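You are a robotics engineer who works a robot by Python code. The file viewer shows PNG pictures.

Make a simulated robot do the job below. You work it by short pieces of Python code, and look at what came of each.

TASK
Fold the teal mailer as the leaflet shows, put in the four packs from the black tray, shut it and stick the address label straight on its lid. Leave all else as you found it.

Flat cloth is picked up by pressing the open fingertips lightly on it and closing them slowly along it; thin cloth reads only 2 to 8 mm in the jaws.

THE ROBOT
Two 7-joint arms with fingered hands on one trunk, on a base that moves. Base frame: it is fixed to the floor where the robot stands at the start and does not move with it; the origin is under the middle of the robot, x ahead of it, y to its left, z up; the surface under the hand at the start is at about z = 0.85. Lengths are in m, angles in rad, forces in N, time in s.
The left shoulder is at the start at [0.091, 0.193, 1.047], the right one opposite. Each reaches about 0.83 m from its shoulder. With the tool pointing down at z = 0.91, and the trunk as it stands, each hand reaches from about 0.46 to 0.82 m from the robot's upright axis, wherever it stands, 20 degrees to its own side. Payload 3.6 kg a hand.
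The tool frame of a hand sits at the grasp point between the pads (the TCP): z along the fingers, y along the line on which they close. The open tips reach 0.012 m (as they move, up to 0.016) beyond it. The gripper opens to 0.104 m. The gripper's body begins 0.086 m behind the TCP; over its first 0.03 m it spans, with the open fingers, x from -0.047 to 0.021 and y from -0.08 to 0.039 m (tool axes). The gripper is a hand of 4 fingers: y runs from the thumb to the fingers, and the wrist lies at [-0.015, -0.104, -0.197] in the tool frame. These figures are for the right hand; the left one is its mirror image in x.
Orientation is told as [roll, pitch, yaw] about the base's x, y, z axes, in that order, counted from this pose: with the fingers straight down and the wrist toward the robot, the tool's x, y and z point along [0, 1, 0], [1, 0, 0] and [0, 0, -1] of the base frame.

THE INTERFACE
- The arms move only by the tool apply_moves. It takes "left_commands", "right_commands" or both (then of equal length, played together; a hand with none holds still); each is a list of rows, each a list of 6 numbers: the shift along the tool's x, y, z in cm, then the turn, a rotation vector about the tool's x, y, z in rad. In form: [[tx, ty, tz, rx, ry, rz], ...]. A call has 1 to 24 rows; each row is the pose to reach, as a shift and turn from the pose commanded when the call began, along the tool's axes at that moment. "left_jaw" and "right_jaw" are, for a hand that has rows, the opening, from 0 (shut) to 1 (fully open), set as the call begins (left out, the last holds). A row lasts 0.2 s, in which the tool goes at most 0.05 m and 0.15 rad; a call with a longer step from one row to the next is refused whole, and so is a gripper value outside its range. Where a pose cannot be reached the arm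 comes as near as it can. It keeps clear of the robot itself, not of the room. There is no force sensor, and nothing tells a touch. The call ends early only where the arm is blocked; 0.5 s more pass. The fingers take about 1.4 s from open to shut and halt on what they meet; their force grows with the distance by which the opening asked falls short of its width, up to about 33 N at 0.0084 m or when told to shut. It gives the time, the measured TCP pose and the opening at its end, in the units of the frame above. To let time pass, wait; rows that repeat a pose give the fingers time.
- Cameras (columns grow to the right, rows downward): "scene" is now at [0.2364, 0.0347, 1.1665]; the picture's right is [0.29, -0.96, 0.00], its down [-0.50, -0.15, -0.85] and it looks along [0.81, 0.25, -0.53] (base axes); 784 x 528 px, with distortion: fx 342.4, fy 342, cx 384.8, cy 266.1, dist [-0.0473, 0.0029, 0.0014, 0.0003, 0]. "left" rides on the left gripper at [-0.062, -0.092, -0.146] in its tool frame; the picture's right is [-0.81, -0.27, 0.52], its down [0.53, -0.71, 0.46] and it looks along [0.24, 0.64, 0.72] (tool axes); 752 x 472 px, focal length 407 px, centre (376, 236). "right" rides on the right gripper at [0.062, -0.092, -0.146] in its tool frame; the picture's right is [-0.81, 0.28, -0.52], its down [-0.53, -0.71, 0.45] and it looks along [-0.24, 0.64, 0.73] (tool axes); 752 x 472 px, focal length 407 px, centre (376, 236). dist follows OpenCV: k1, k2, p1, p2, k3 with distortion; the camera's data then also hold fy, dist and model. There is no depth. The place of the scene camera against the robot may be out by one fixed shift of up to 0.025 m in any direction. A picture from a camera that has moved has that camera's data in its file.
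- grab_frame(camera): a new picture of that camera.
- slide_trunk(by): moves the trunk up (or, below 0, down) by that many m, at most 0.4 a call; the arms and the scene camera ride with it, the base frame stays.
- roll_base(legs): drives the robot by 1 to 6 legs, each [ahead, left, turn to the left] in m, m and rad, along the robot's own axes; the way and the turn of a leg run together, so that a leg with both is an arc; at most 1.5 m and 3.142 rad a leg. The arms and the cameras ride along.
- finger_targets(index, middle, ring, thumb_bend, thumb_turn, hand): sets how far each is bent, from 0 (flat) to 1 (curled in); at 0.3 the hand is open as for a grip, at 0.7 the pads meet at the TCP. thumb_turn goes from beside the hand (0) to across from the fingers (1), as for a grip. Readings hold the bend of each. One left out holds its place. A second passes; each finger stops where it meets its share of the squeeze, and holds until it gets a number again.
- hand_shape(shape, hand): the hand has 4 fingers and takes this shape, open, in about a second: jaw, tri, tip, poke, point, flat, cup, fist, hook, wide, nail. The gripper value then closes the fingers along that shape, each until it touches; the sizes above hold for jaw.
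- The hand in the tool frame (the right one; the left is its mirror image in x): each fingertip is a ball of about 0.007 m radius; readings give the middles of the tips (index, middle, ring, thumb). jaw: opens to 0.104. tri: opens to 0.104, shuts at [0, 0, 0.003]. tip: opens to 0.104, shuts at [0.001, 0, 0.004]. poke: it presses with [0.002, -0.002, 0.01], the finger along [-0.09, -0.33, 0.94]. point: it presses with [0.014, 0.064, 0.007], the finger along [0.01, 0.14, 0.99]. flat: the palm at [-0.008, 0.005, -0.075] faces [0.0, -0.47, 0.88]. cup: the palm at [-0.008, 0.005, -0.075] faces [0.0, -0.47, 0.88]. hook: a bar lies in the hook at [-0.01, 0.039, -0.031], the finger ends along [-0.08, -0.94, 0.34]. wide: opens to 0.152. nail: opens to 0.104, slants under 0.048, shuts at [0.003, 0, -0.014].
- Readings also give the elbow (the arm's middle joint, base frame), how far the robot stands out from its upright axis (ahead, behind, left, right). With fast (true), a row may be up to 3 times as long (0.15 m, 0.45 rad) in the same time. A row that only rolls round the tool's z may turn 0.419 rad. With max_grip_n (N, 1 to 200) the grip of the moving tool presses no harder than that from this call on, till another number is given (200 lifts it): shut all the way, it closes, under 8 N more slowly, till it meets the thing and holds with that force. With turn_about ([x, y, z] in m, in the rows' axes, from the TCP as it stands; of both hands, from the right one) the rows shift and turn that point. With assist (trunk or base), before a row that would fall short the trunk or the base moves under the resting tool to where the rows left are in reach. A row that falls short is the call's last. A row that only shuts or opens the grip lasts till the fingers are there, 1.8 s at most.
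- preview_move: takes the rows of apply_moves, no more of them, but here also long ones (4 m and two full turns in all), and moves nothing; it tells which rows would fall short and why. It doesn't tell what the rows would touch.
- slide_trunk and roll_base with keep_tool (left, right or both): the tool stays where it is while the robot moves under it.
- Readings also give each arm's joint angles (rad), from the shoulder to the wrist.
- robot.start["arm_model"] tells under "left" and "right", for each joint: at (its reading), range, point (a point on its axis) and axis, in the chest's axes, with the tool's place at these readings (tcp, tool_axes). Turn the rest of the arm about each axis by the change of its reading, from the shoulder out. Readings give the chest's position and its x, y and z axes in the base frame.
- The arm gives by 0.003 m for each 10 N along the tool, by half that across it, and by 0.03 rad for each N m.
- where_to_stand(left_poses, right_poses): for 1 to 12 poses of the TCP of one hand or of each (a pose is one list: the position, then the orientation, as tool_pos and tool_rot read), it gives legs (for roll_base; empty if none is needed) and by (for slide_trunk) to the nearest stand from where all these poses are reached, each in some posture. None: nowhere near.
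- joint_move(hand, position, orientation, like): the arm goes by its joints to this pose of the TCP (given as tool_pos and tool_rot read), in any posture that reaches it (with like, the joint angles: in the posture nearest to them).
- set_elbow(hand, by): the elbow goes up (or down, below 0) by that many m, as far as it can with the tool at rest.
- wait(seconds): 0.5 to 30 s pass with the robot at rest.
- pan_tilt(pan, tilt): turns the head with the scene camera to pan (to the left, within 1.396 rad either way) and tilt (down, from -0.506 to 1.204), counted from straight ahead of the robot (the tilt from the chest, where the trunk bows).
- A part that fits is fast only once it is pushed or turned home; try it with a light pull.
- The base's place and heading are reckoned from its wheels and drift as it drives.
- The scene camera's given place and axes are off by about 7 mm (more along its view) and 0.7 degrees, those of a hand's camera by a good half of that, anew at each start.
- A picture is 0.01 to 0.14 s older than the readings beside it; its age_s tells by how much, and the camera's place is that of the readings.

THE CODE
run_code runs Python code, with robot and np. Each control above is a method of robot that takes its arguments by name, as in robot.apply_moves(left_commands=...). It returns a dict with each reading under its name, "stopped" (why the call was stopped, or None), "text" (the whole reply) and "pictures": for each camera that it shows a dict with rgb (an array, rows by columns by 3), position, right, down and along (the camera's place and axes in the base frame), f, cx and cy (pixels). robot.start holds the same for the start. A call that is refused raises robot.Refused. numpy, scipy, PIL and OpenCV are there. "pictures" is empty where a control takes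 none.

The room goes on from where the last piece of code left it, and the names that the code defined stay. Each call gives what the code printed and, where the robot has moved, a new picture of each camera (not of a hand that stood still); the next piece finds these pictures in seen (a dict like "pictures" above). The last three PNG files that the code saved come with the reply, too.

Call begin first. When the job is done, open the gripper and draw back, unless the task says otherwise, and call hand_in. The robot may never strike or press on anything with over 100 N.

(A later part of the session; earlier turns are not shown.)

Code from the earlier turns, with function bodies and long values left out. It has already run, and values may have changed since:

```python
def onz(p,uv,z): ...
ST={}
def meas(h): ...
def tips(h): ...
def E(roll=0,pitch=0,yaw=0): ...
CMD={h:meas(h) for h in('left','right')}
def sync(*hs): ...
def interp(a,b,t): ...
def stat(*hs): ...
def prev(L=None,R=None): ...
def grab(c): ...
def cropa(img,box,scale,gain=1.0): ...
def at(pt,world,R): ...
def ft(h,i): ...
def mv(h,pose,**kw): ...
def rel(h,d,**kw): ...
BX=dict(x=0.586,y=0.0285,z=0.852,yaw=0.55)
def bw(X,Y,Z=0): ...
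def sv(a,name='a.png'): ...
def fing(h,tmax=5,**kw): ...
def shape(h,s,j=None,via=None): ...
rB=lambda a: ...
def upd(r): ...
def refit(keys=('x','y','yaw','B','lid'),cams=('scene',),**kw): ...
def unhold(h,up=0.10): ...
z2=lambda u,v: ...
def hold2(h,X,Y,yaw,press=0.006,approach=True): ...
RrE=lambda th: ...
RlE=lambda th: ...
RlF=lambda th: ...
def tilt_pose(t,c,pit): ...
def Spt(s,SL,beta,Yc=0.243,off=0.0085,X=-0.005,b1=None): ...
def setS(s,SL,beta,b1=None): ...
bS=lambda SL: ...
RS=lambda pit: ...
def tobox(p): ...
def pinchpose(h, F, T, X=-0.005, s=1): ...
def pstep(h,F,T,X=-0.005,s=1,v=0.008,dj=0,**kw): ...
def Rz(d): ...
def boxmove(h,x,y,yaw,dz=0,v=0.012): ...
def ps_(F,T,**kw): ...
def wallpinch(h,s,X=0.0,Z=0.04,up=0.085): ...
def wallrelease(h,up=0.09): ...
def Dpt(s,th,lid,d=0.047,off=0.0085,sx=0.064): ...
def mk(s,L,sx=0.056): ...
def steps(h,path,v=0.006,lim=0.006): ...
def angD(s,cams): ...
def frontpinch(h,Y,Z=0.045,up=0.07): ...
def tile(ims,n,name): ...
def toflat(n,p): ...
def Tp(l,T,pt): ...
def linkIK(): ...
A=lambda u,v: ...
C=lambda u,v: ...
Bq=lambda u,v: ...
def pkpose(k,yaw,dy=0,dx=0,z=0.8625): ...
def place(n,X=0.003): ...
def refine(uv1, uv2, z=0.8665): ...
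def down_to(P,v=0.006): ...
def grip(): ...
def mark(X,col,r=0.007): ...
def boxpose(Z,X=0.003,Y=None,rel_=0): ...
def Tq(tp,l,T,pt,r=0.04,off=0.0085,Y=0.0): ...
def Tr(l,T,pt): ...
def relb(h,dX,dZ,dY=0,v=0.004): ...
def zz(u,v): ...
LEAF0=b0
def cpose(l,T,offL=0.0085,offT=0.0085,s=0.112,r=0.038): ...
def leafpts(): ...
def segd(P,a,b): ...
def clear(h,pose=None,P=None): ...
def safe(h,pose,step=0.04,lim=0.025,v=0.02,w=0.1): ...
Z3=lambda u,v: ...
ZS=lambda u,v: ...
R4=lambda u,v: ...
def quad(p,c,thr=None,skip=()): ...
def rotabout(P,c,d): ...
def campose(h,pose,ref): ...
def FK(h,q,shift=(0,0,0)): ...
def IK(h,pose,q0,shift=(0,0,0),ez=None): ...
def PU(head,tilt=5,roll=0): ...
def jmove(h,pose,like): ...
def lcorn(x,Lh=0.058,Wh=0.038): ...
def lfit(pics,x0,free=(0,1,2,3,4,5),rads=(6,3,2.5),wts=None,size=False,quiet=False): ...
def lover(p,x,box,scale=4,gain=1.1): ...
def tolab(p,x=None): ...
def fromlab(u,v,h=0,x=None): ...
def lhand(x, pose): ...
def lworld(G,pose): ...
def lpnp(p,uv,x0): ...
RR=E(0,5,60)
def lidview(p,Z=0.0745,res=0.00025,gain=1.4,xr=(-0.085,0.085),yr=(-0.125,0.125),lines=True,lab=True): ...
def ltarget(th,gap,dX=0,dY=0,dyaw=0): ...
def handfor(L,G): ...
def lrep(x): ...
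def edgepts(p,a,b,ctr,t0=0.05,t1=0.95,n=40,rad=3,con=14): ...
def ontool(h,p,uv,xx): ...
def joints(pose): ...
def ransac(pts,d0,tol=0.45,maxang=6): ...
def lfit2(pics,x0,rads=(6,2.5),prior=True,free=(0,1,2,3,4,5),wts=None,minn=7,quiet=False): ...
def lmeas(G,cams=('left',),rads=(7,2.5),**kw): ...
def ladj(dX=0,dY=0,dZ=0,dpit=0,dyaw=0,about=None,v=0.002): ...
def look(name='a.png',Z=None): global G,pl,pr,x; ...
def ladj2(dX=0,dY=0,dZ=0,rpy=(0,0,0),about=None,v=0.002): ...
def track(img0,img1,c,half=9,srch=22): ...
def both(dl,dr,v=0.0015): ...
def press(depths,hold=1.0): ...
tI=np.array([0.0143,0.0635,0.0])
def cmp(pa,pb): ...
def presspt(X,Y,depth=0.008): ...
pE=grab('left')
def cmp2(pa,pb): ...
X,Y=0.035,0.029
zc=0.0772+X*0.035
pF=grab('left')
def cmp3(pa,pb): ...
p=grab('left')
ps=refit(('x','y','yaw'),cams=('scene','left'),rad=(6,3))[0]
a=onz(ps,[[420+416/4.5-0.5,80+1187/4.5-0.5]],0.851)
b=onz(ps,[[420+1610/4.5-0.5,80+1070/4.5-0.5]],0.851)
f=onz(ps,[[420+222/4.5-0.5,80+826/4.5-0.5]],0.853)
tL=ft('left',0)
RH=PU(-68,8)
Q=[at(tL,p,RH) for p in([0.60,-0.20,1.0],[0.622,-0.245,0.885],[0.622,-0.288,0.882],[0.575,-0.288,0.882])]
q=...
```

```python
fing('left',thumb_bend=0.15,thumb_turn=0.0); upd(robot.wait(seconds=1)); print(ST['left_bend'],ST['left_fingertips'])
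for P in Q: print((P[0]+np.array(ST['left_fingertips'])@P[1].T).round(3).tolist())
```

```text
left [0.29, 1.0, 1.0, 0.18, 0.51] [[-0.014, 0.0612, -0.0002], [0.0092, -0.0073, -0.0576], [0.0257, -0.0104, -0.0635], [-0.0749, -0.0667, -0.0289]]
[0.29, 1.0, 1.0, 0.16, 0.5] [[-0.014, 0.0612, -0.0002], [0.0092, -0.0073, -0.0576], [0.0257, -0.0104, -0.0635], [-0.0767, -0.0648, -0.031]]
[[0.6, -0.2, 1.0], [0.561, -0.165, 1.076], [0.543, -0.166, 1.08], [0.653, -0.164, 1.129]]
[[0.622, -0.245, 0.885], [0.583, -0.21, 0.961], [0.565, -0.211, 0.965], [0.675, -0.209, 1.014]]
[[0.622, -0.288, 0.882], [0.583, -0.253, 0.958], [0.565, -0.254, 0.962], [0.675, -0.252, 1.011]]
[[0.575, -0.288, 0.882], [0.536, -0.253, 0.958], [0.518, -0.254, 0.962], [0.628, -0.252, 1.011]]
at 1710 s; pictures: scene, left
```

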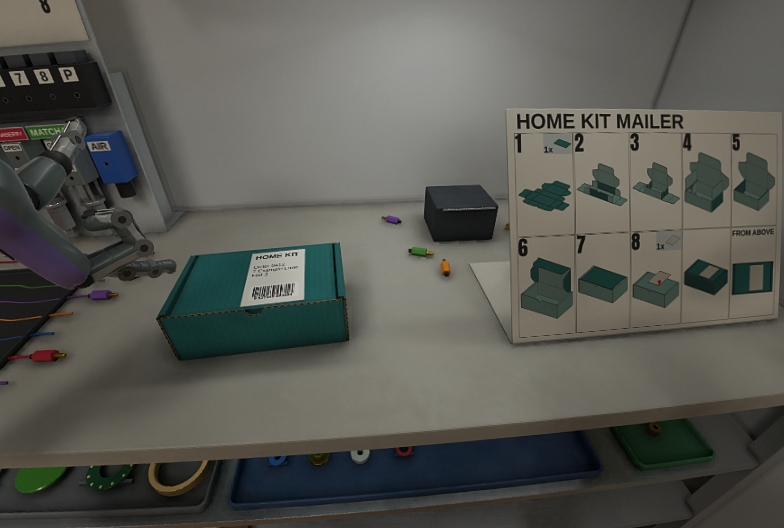

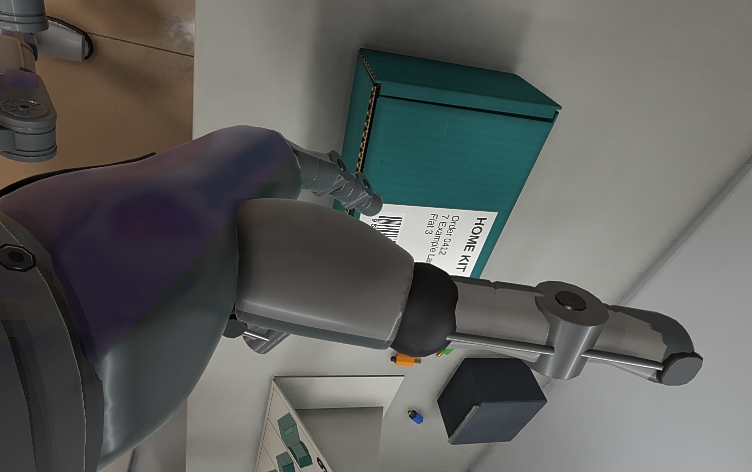

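```python
fing('left',thumb_bend=0.15,thumb_turn=0.0); upd(robot.wait(seconds=1)); print(ST['left_bend'],ST['left_fingertips'])
RH=PU(-66,0)
Q=[at(tL,p,RH) for p in([0.60,-0.20,1.0],[0.622,-0.245,0.888],[0.622,-0.286,0.886],[0.575,-0.286,0.886])]
q=np.array(ST['left_joint angles'])
for P in Q:
    q,e,an,pts=IK('left',P,q,ez=1.06); print(q.round(2),round(e,4),'wrist',pts[5].round(3),'cam',(P[0]+P[1]@[-0.062,-0.092,-0.146]).round(3),(P[0]+np.array(ST['left_fingertips'])@P[1].T).round(3).tolist())
prev(L=Q)
```

```text
left [0.29, 1.0, 1.0, 0.19, 0.44] [[-0.014, 0.0612, -0.0002], [0.0092, -0.0073, -0.0576], [0.0257, -0.0104, -0.0635], [-0.0841, -0.0626, -0.0394]]
[0.29, 1.0, 1.0, 0.18, 0.39] [[-0.014, 0.0612, -0.0002], [0.0092, -0.0073, -0.0576], [0.0257, -0.0104, -0.0635], [-0.0863, -0.0604, -0.0418]]
[ 2.1   0.52 -1.17  1.81 -1.67  1.03  0.16] 0.0 wrist [ 0.493 -0.032  1.166] cam [ 0.585 -0.047  1.153] [[0.6, -0.2, 1.0], [0.555, -0.157, 1.068], [0.538, -0.158, 1.072], [0.649, -0.133, 1.122]]
[ 2.14  0.43 -1.58  1.7  -1.76  0.64  0.21] 0.0 wrist [ 0.515 -0.077  1.054] cam [ 0.607 -0.092  1.041] [[0.622, -0.245, 0.888], [0.577, -0.202, 0.956], [0.56, -0.203, 0.96], [0.671, -0.178, 1.01]]
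[ 2.15  0.31 -1.59  1.61 -1.81  0.64  0.27] 0.0 wrist [ 0.515 -0.118  1.052] cam [ 0.607 -0.133  1.039] [[0.622, -0.286, 0.886], [0.577, -0.243, 0.954], [0.56, -0.244, 0.958], [0.671, -0.219, 1.008]]
[ 2.15  0.35 -1.6   1.81 -2.01  0.69  0.52] 0.0 wrist [ 0.468 -0.118  1.052] cam [ 0.56  -0.133  1.039] [[0.575, -0.286, 0.886], [0.53, -0.243, 0.954], [0.513, -0.244, 0.958], [0.624, -0.219, 1.008]]
every row is in reach
left fingertips at the last pose, as now bent (base frame): [[0.542, -0.075, 0.885], [0.509, -0.022, 0.954], [0.494, -0.018, 0.957], [0.607, -0.022, 1.008]]
at 1714 s; pictures: scene, left
```

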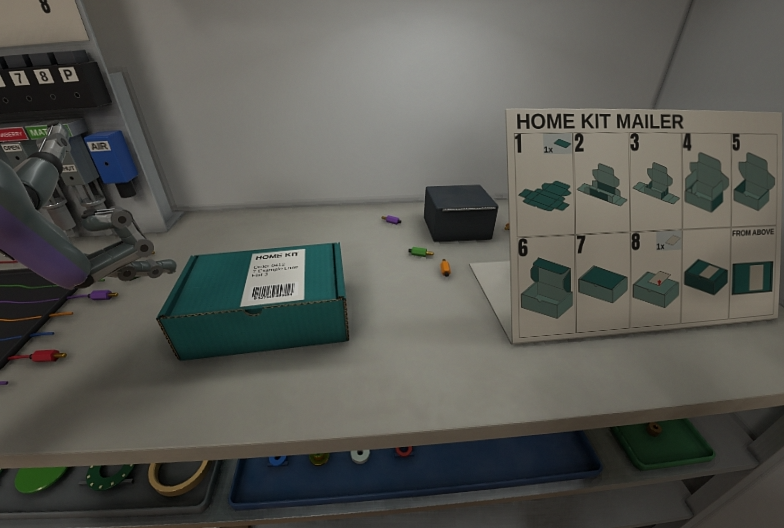

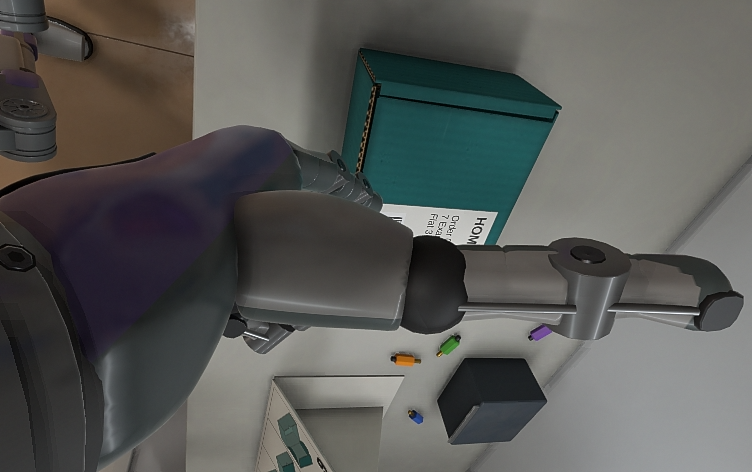

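```python
ok=steps('left',[interp(CMD['left'],Q[0],0.5)],v=0.02) and steps('left',[Q[0]],v=0.02) and steps('left',[interp(Q[0],Q[1],0.5),Q[1]],v=0.012)
stat('left'); print(tips('left').round(3))
ps=grab('scene'); sv(cropa(ps['rgb'],(300,150,600,400),5,1.4),'a.png')
```

```text
err [1.2 0.4 0.2] q [ 2.1   0.93 -1.11  2.09 -1.64  1.13  0.33]
 err [ 0.8 -0.2 -0.4] q [ 2.08  0.52 -1.17  1.81 -1.68  1.03  0.14]
 err [1.1 0.2 0.7] q [ 1.98  0.47 -1.23  1.77 -1.79  0.94  0.13]
 err [ 1.2 -1.1 -0.1] q [ 1.92  0.4  -1.3   1.68 -1.88  0.84  0.11]
left pos [ 0.6105 -0.2519  0.9491] rpy [-24.7  89.7  89.1] err mm [ 1.2 -1.1 -0.1] deg 0.3 gap 0.1482 bend [0.29, 1.0, 1.0, 0.17, 0.0] q [1.915, 0.4, -1.302, 1.684, -1.878, 0.841, 0.112]
[[ 0.623 -0.246  0.888]
 [ 0.579 -0.203  0.957]
 [ 0.561 -0.204  0.96 ]
 [ 0.674 -0.131  0.989]]
at 1722 s; pictures: scene, left, a.png
```

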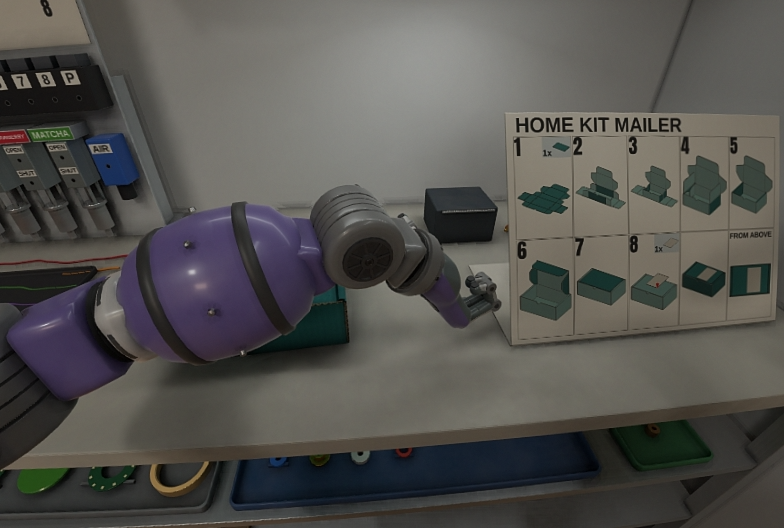

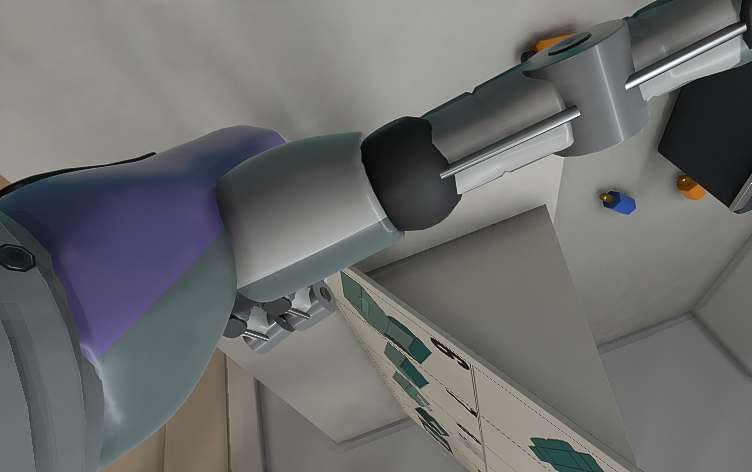

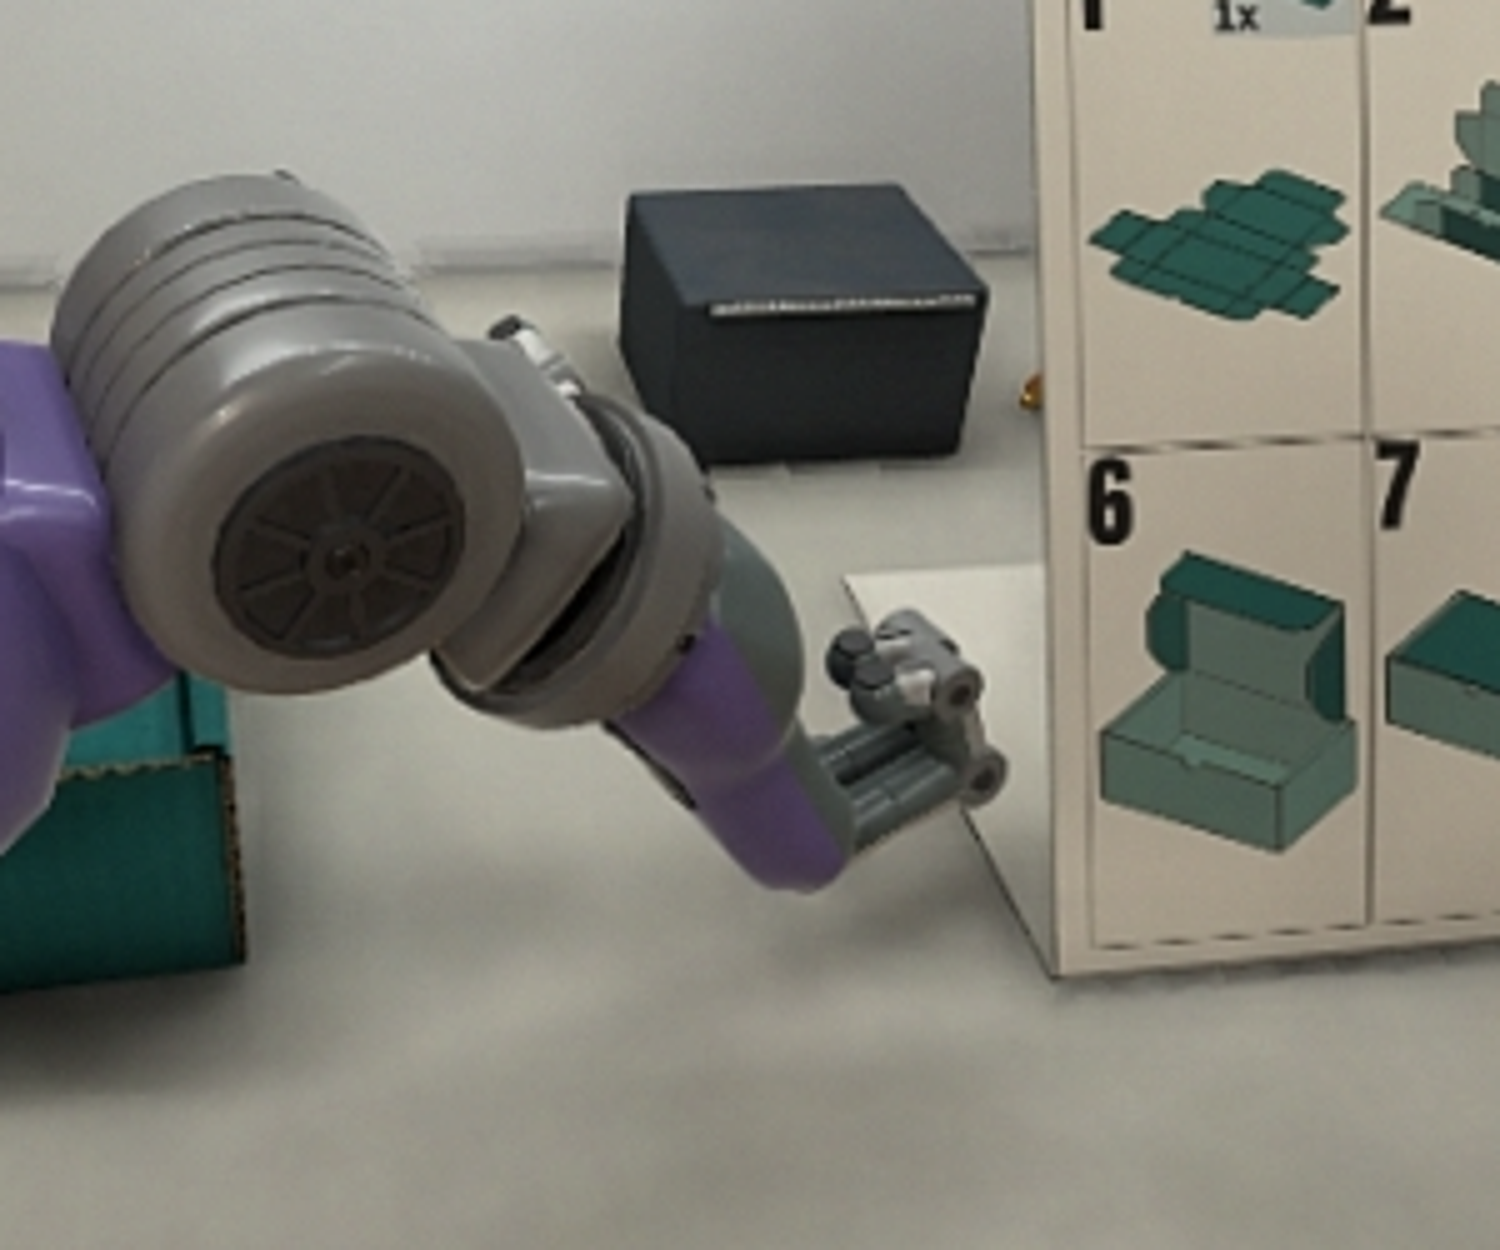

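```python
def leafpos(ps,guess):
    # follow the printed figure 6 and the far right panel by template
    return None
psA=grab('scene'); cA=np.array([300+1056/5-0.5,150+976/5-0.5]); print(onz(psA,[cA],0.851))
steps('left',[Q[2]],v=0.005)
for xx in (0.607,0.597,0.590):
    steps('left',[at(tL,[xx,-0.286,0.886],RH)],v=0.003)
ps=grab('scene'); print(ft('left',0),tips('left')[0])
sv(cropa(ps['rgb'],(400,80,784,400),4.5,1.4),'a.png')
```

```text
[ 0.5754 -0.2713  0.851 ]
 err [ 0.4 -0.1 -1.8] q [ 1.92  0.28 -1.32  1.6  -1.94  0.84  0.16]
 err [ 0.6 -0.  -0.6] q [ 1.91  0.3  -1.32  1.67 -1.98  0.86  0.22]
 err [1.9 1.4 0.6] q [ 1.91  0.3  -1.32  1.71 -2.01  0.87  0.26]
 err [1.9 0.2 0.3] q [ 1.9   0.31 -1.32  1.74 -2.03  0.88  0.29]
[-0.0147  0.0634 -0.0002] [ 0.5926 -0.2854  0.8841]
at 1727 s; pictures: scene, left, a.png
```

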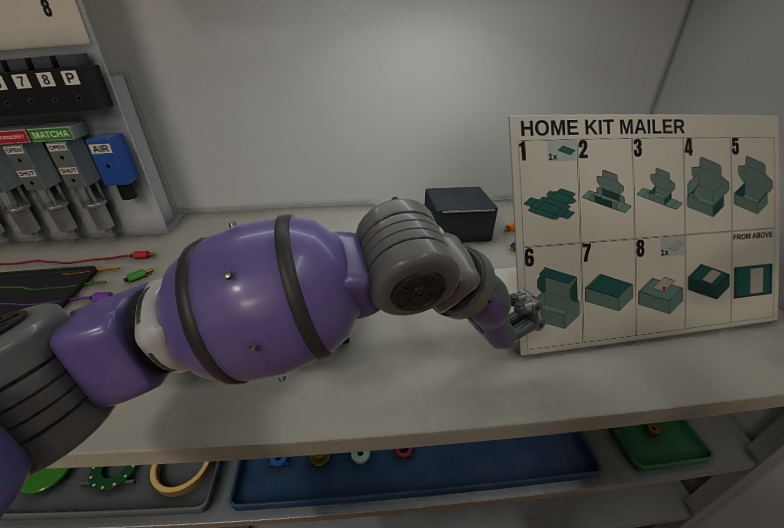

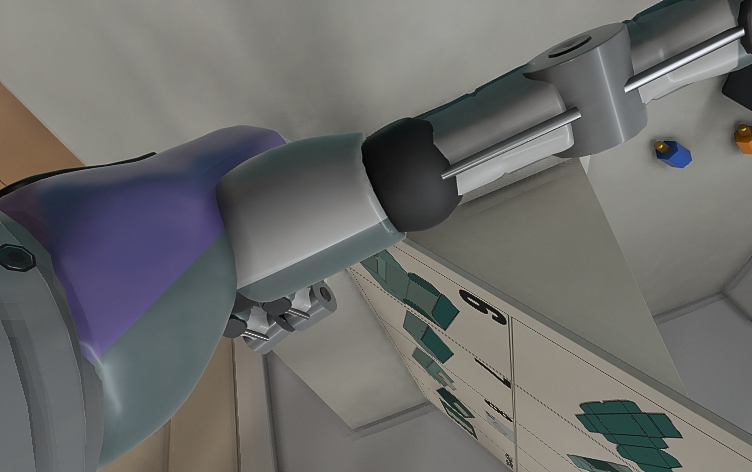

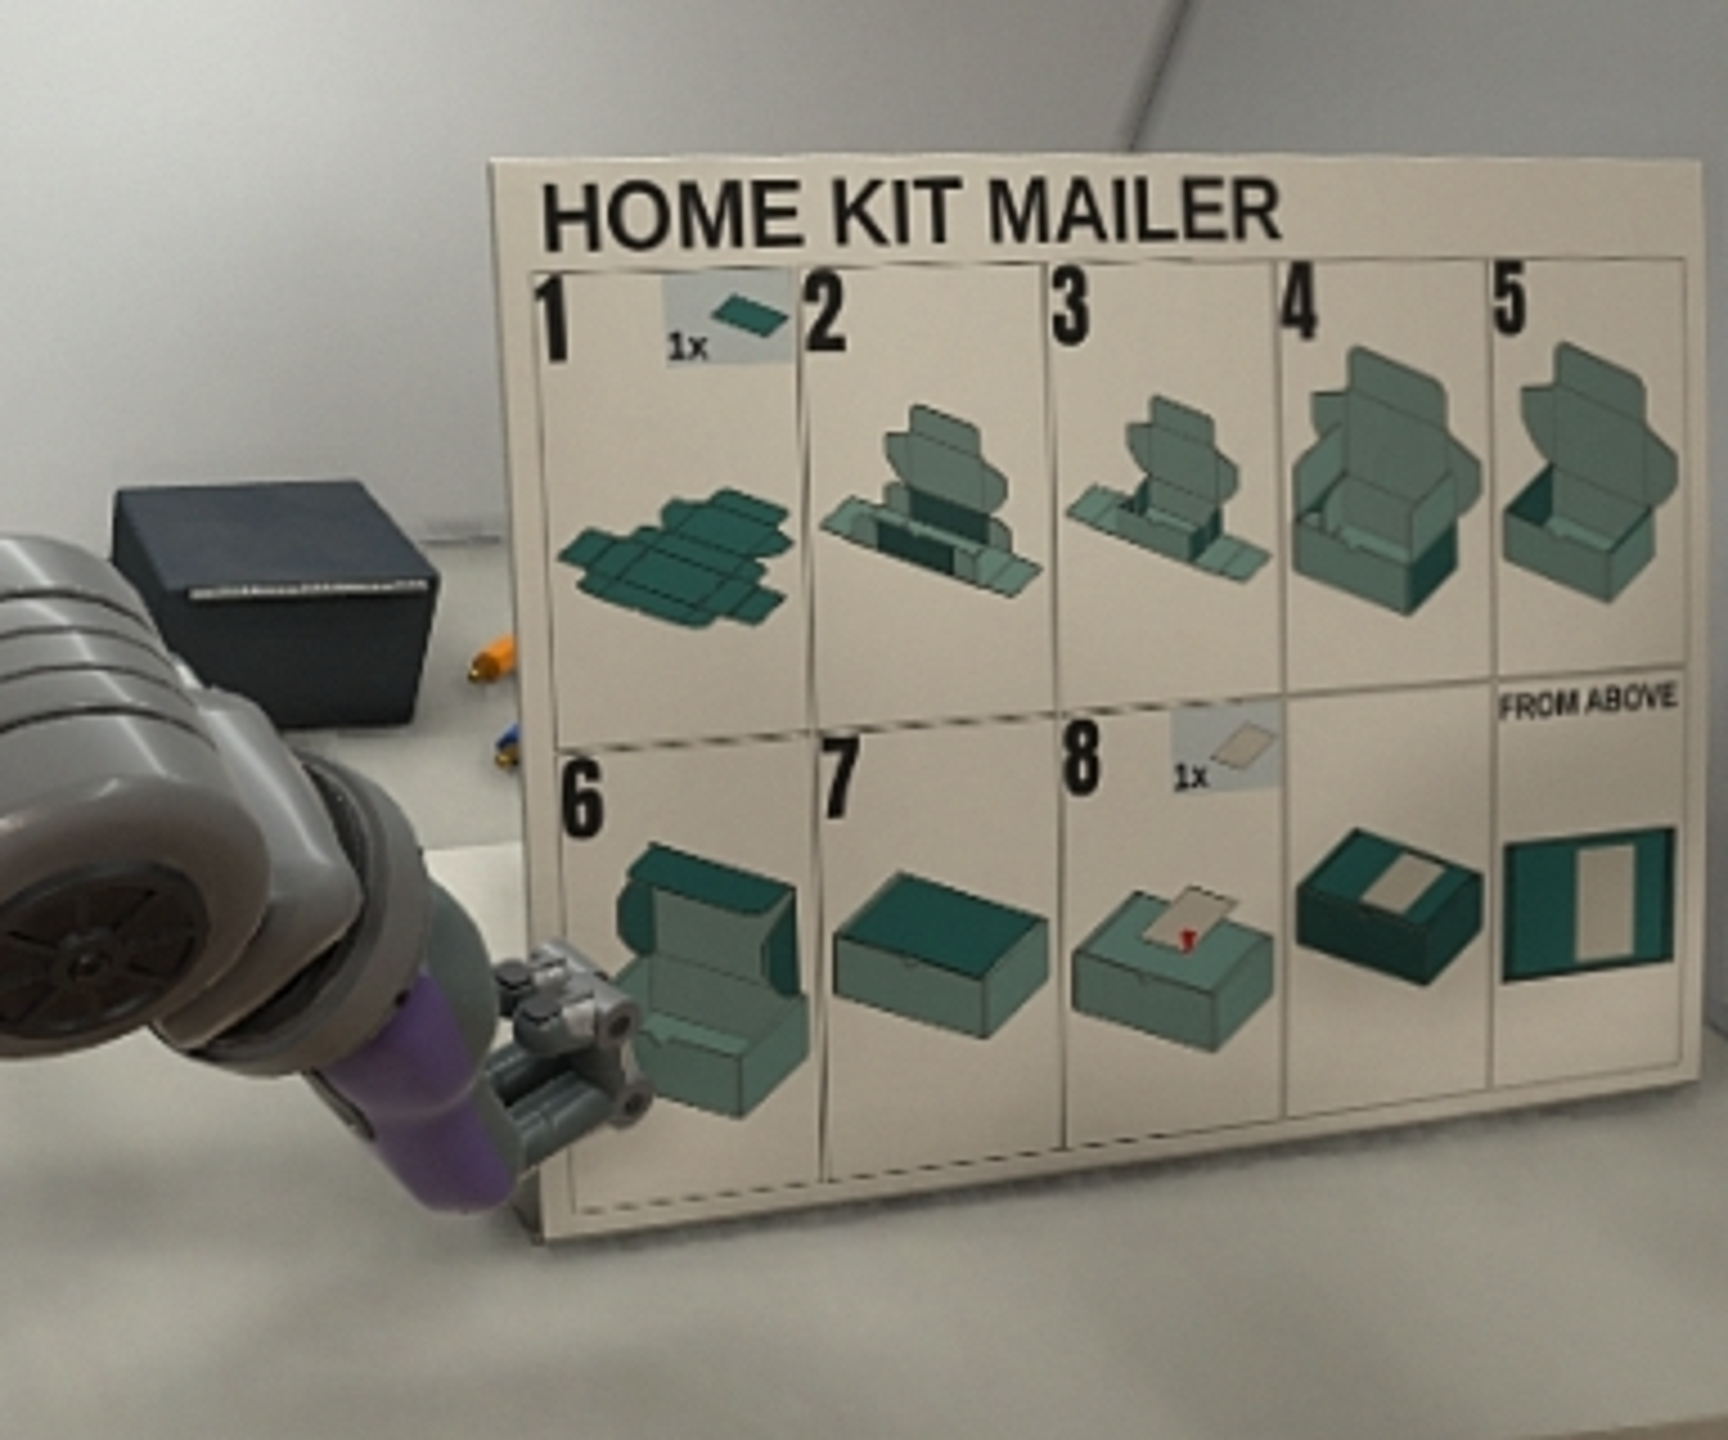

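```python
a=onz(ps,[[400+545/4.5-0.5,80+1243/4.5-0.5]],0.851); b=onz(ps,[[400+1700/4.5-0.5,80+1078/4.5-0.5]],0.851)
print(a,b,np.degrees(np.arctan2(*(b-a)[[1,0]])))
d=float(np.clip(a[0]-0.547,0,0.012)); print('more',d)
if d>0.001: steps('left',[at(tL,[0.590-d,-0.286,0.886],RH)],v=0.003)
rel('left',(0.010,0,0),v=0.004)
rel('left',(0,0.05,0.003),v=0.008)
rel('left',(-0.03,0.02,0.11),v=0.015)
mv('left',(np.array([0.52,0.10,1.08]),PU(-35,10)),v=0.02,w=0.08)
ps=grab('scene'); sv(cropa(ps['rgb'],(400,80,784,400),4.5,1.4),'a.png'); stat()
```

```text
[ 0.5561 -0.2784  0.851 ] [ 0.6112 -0.7005  0.851 ] -82.56232809123969
more 0.009136692752163555
 err [ 2.1 -0.1 -0.6] q [ 1.9   0.32 -1.32  1.78 -2.05  0.89  0.32]
left pos [0.5212 0.1005 1.0798] rpy [ -0.6  80.  144.4] err mm [ 1.2  0.5 -0.2] deg 0.1 gap 0.147 bend [0.29, 1.0, 1.0, 0.14, 0.01] q [2.075, 1.344, -0.923, 2.241, -1.471, 1.307, 0.34]
right pos [ 0.399  -0.4984  0.9979] rpy [ 0.3 -0.3 19.9] err mm [-1.   1.6 -2.1] deg 0.4 gap 0.0 bend [0.29, 1.0, 1.0, 0.98, 0.87] q [2.283, 1.831, -1.239, 2.114, 1.808, -1.318, -0.03]
at 1737 s; pictures: scene, left, a.png
```

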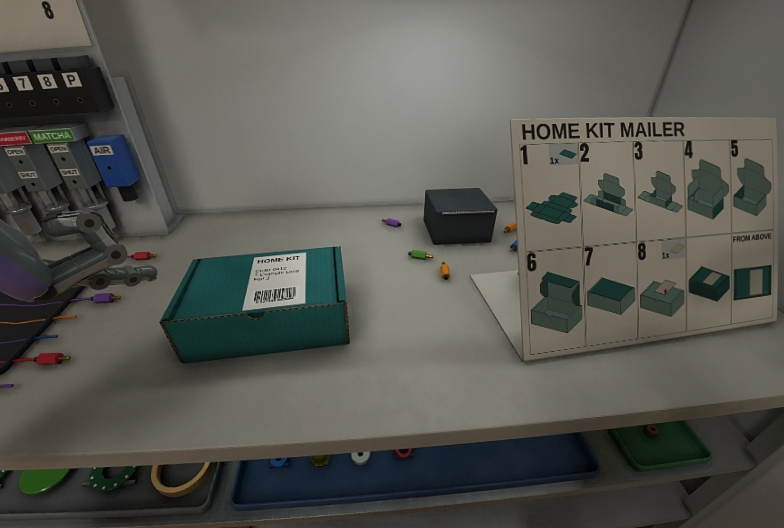

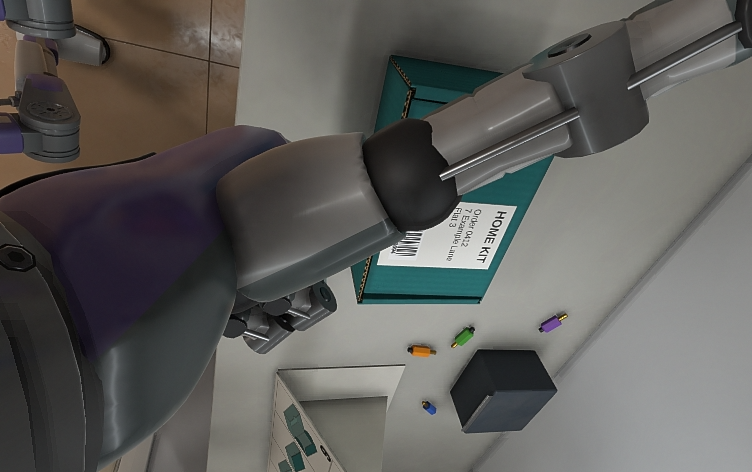

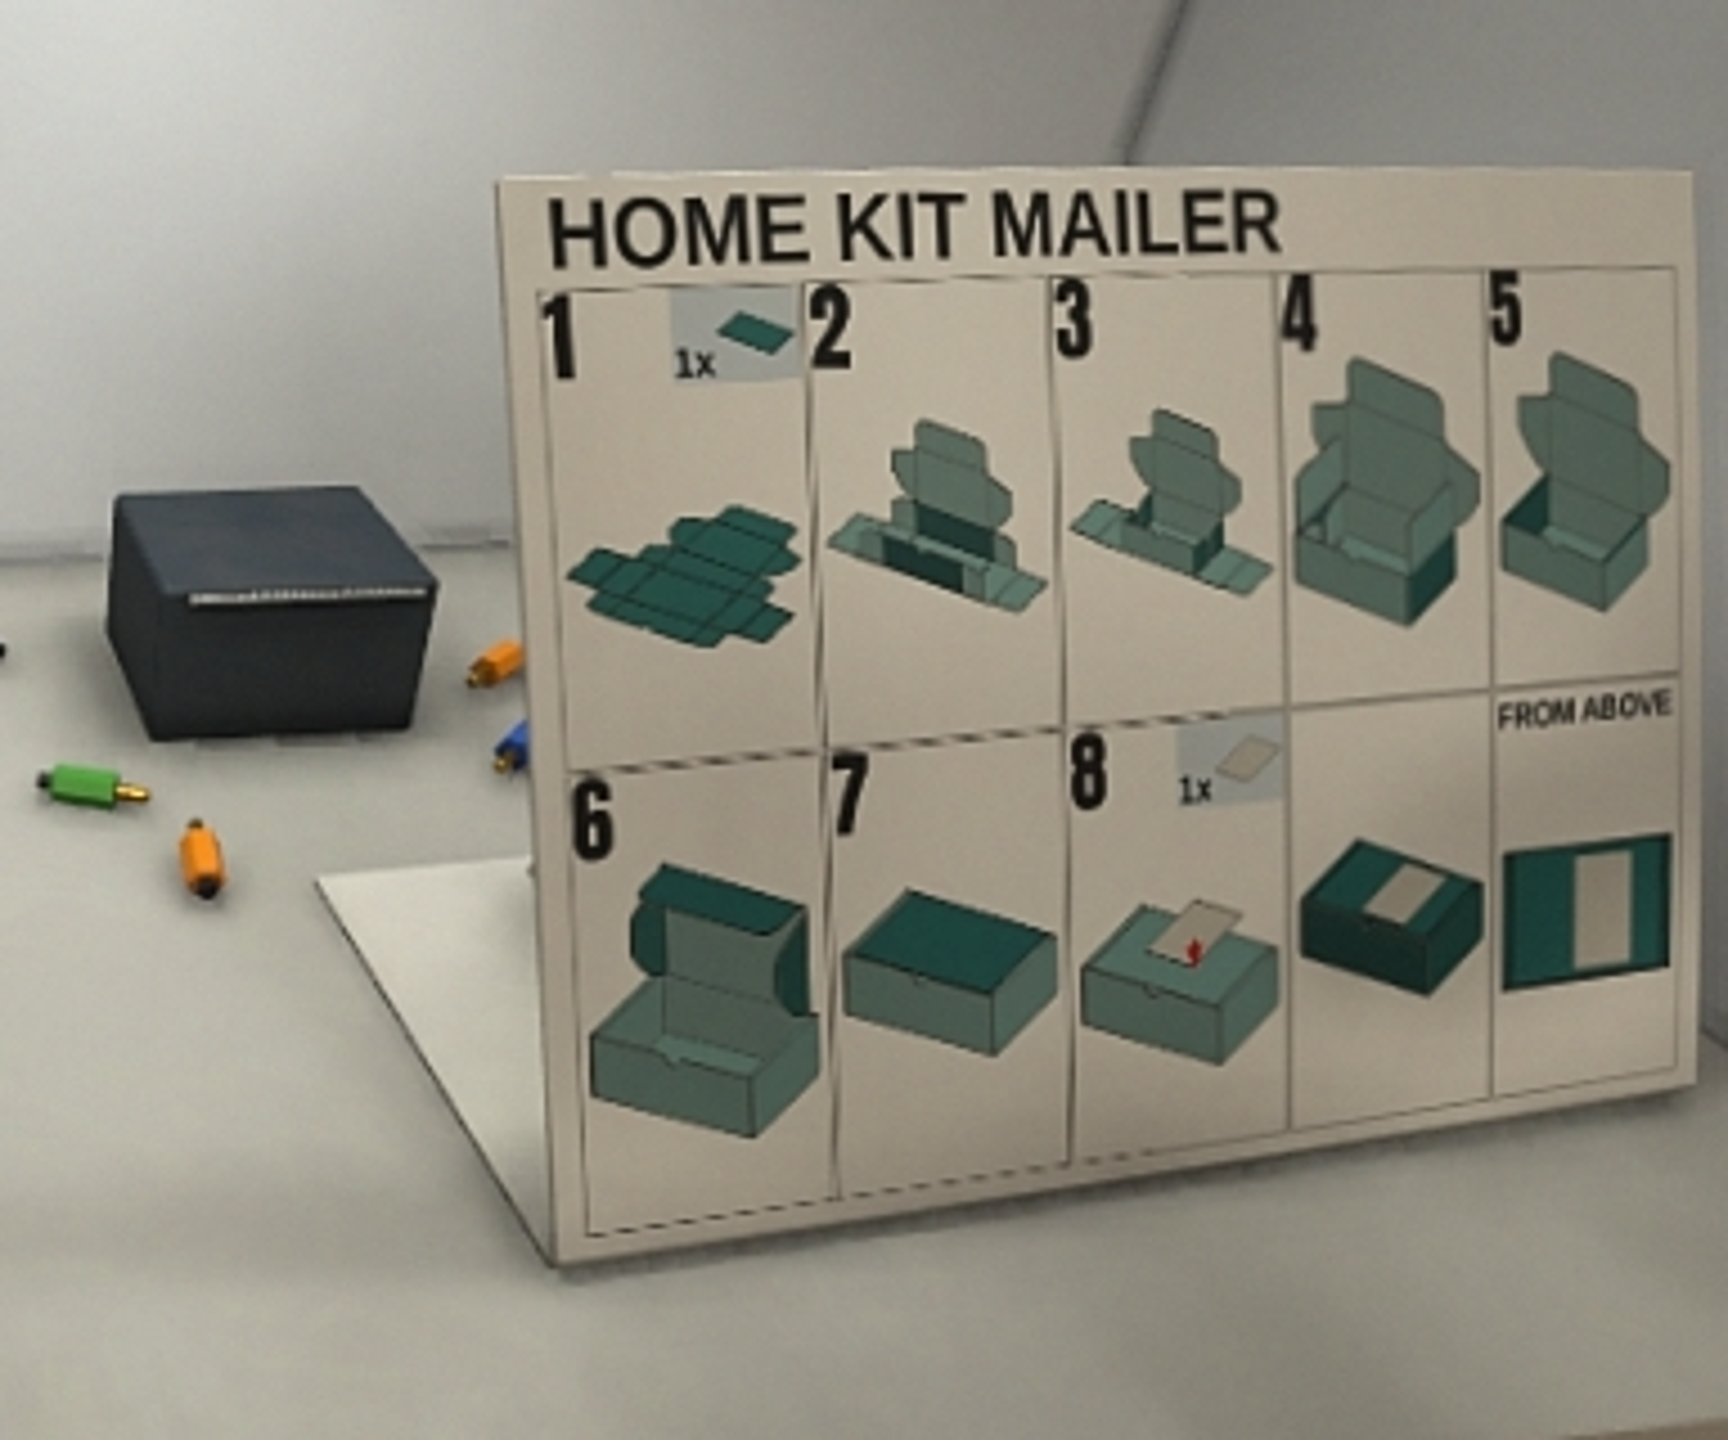

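```python
a=onz(ps,[[400+555/4.5-0.5,80+1267/4.5-0.5]],0.851); b=onz(ps,[[400+1694/4.5-0.5,80+1082/4.5-0.5]],0.851); f=onz(ps,[[400+316/4.5-0.5,80+880/4.5-0.5]],0.853)
print(a,f,np.degrees(np.arctan2(*(b-a)[[1,0]])),LEAF0)
shape('left','jaw',1.0); shape('right','jaw',1.0); sync('left','right')
plF=grab('left')
r=upd(robot.roll_base(legs=[[-0.14,0,0]])); sync('left','right'); print(r['stopped'])
mv('left',(CMD['left'][0]+np.array([0.0,0.20,-0.06]),PU(-10,10)),v=0.02,w=0.08)
upd(robot.pan_tilt(pan=0.2,tilt=0.5))
upd(robot.wait(seconds=3))
ps=grab('scene')
p0=robot.start['pictures']['scene']
tile([cropa(p0['rgb'],(0,0,784,528),1.8,1.3),cropa(ps['rgb'],(0,0,784,528),1.8,1.3)],1,'a.png')
stat()
```

```text
[ 0.5492 -0.2797  0.851 ] [ 0.7354 -0.2511  0.853 ] -81.55144161079613 [array([ 0.548 , -0.2705,  0.851 ]), array([ 0.7349, -0.2404,  0.851 ]), array([ 0.5708, -0.4228,  0.851 ])]
left jaw [0.3, 0.3, 0.3, 0.16, 0.97] [[-0.0069, 0.0592, 0.0027], [0.0108, 0.0592, 0.004], [0.0263, 0.0586, 0.0006], [-0.0007, -0.0588, 0.0007]]
right jaw [0.3, 0.3, 0.3, 0.35, 0.97] [[0.0062, 0.059, 0.0031], [-0.0108, 0.0595, 0.0026], [-0.0281, 0.0598, 0.0], [-0.0001, -0.0594, 0.0006]]
None
left pos [0.3794 0.301  1.021 ] rpy [  0.8  80.  170.6] err mm [-1.4  0.9  0.7] deg 0.3 gap 0.1001 bend [0.3, 0.3, 0.3, 0.16, 0.97] q [1.932, 1.78, -1.087, 2.14, -1.56, 1.028, 0.251]
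right pos [ 0.2591 -0.4988  0.9981] rpy [ 0.3  0.  19.8] err mm [-0.1  0.1 -0.2] deg 0.0 gap 0.0968 bend [0.3, 0.3, 0.3, 0.35, 0.97] q [2.269, 1.829, -1.232, 2.114, 1.808, -1.314, -0.03]
at 1751 s; pictures: scene, right, left, a.png
```

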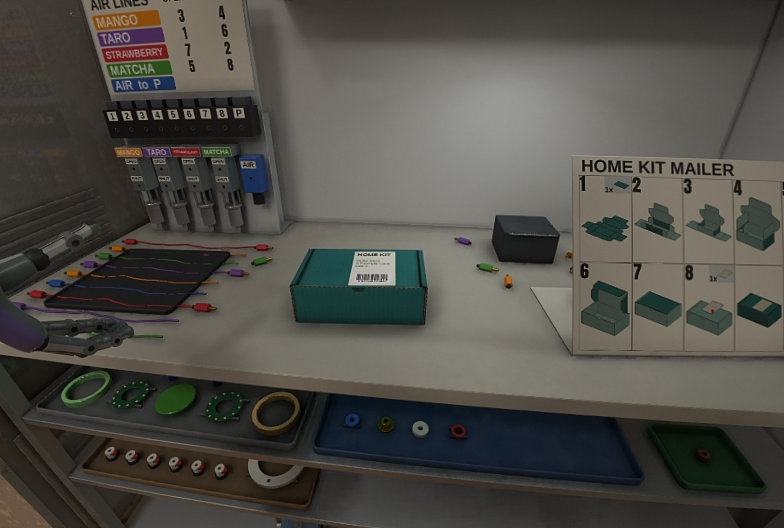

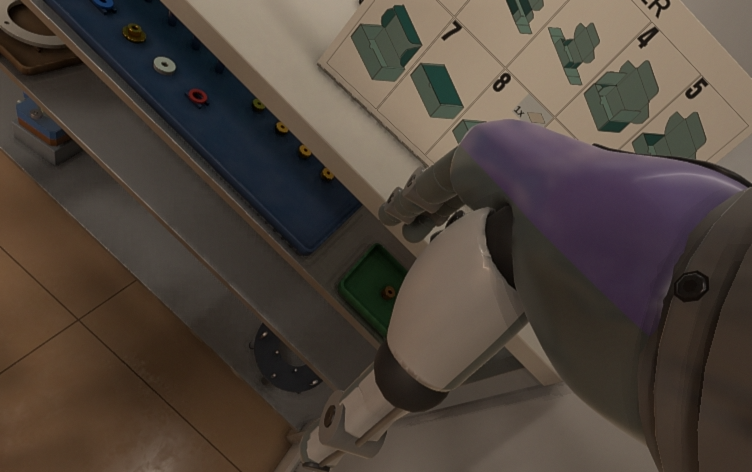

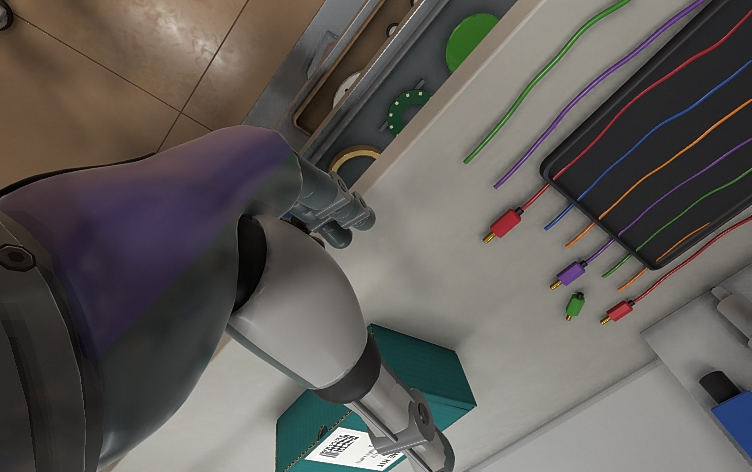

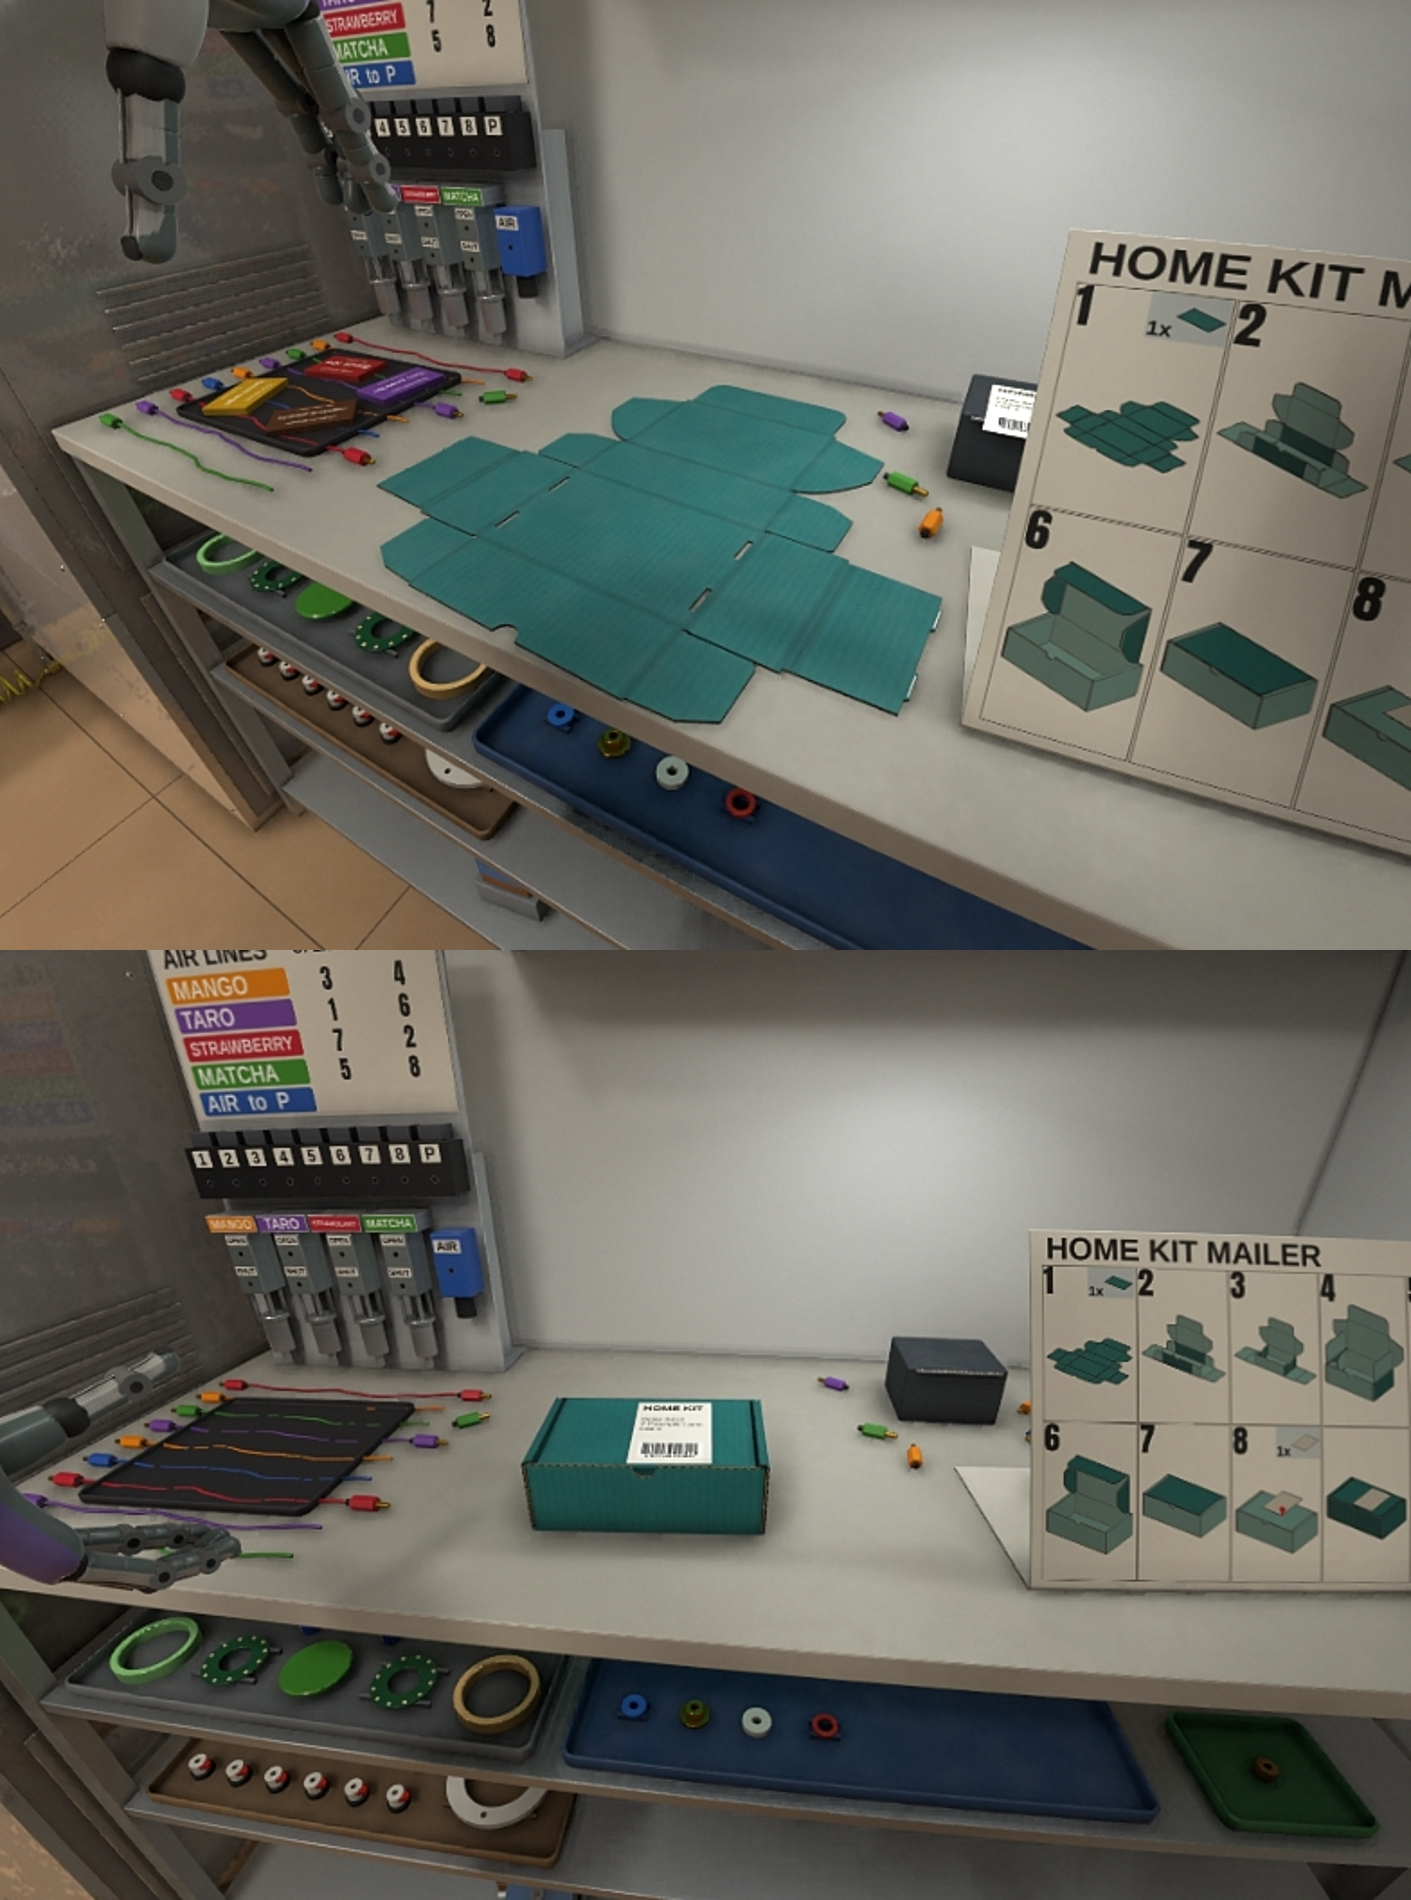

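```python
upd(robot.wait(seconds=5))
ps=refit(('x','y','yaw'),cams=('scene',),rad=(8,4,3))[0]
xf=lfit2([ps],np.r_[bw(0,-0.018,0.072),0,-1.5,BX['yaw']],prior=False,free=(0,1,5),rads=(4,2)); lrep(xf)
sv(cropa(ps['rgb'],(275,230,445,340),9,1.4),'a.png')
```

```text
fit {'x': 0.634, 'y': 0.0628, 'yaw': 7.9} n 348 med px 0.56
label [0.6367 0.0439 0.924 ] [ 0.   -1.5   9.32] n [(0, 60), (1, 60), (2, 60), (3, 60)] med px 0.17
 corners in box mm [[57.2, 20.4, 73.5], [59.1, -55.6, 73.5], [-56.8, -58.6, 70.5], [-58.8, 17.4, 70.5]] rpy [ 0.   -1.5   1.47] far edge yaw 1.47
at 1758 s; pictures: scene, a.png
```

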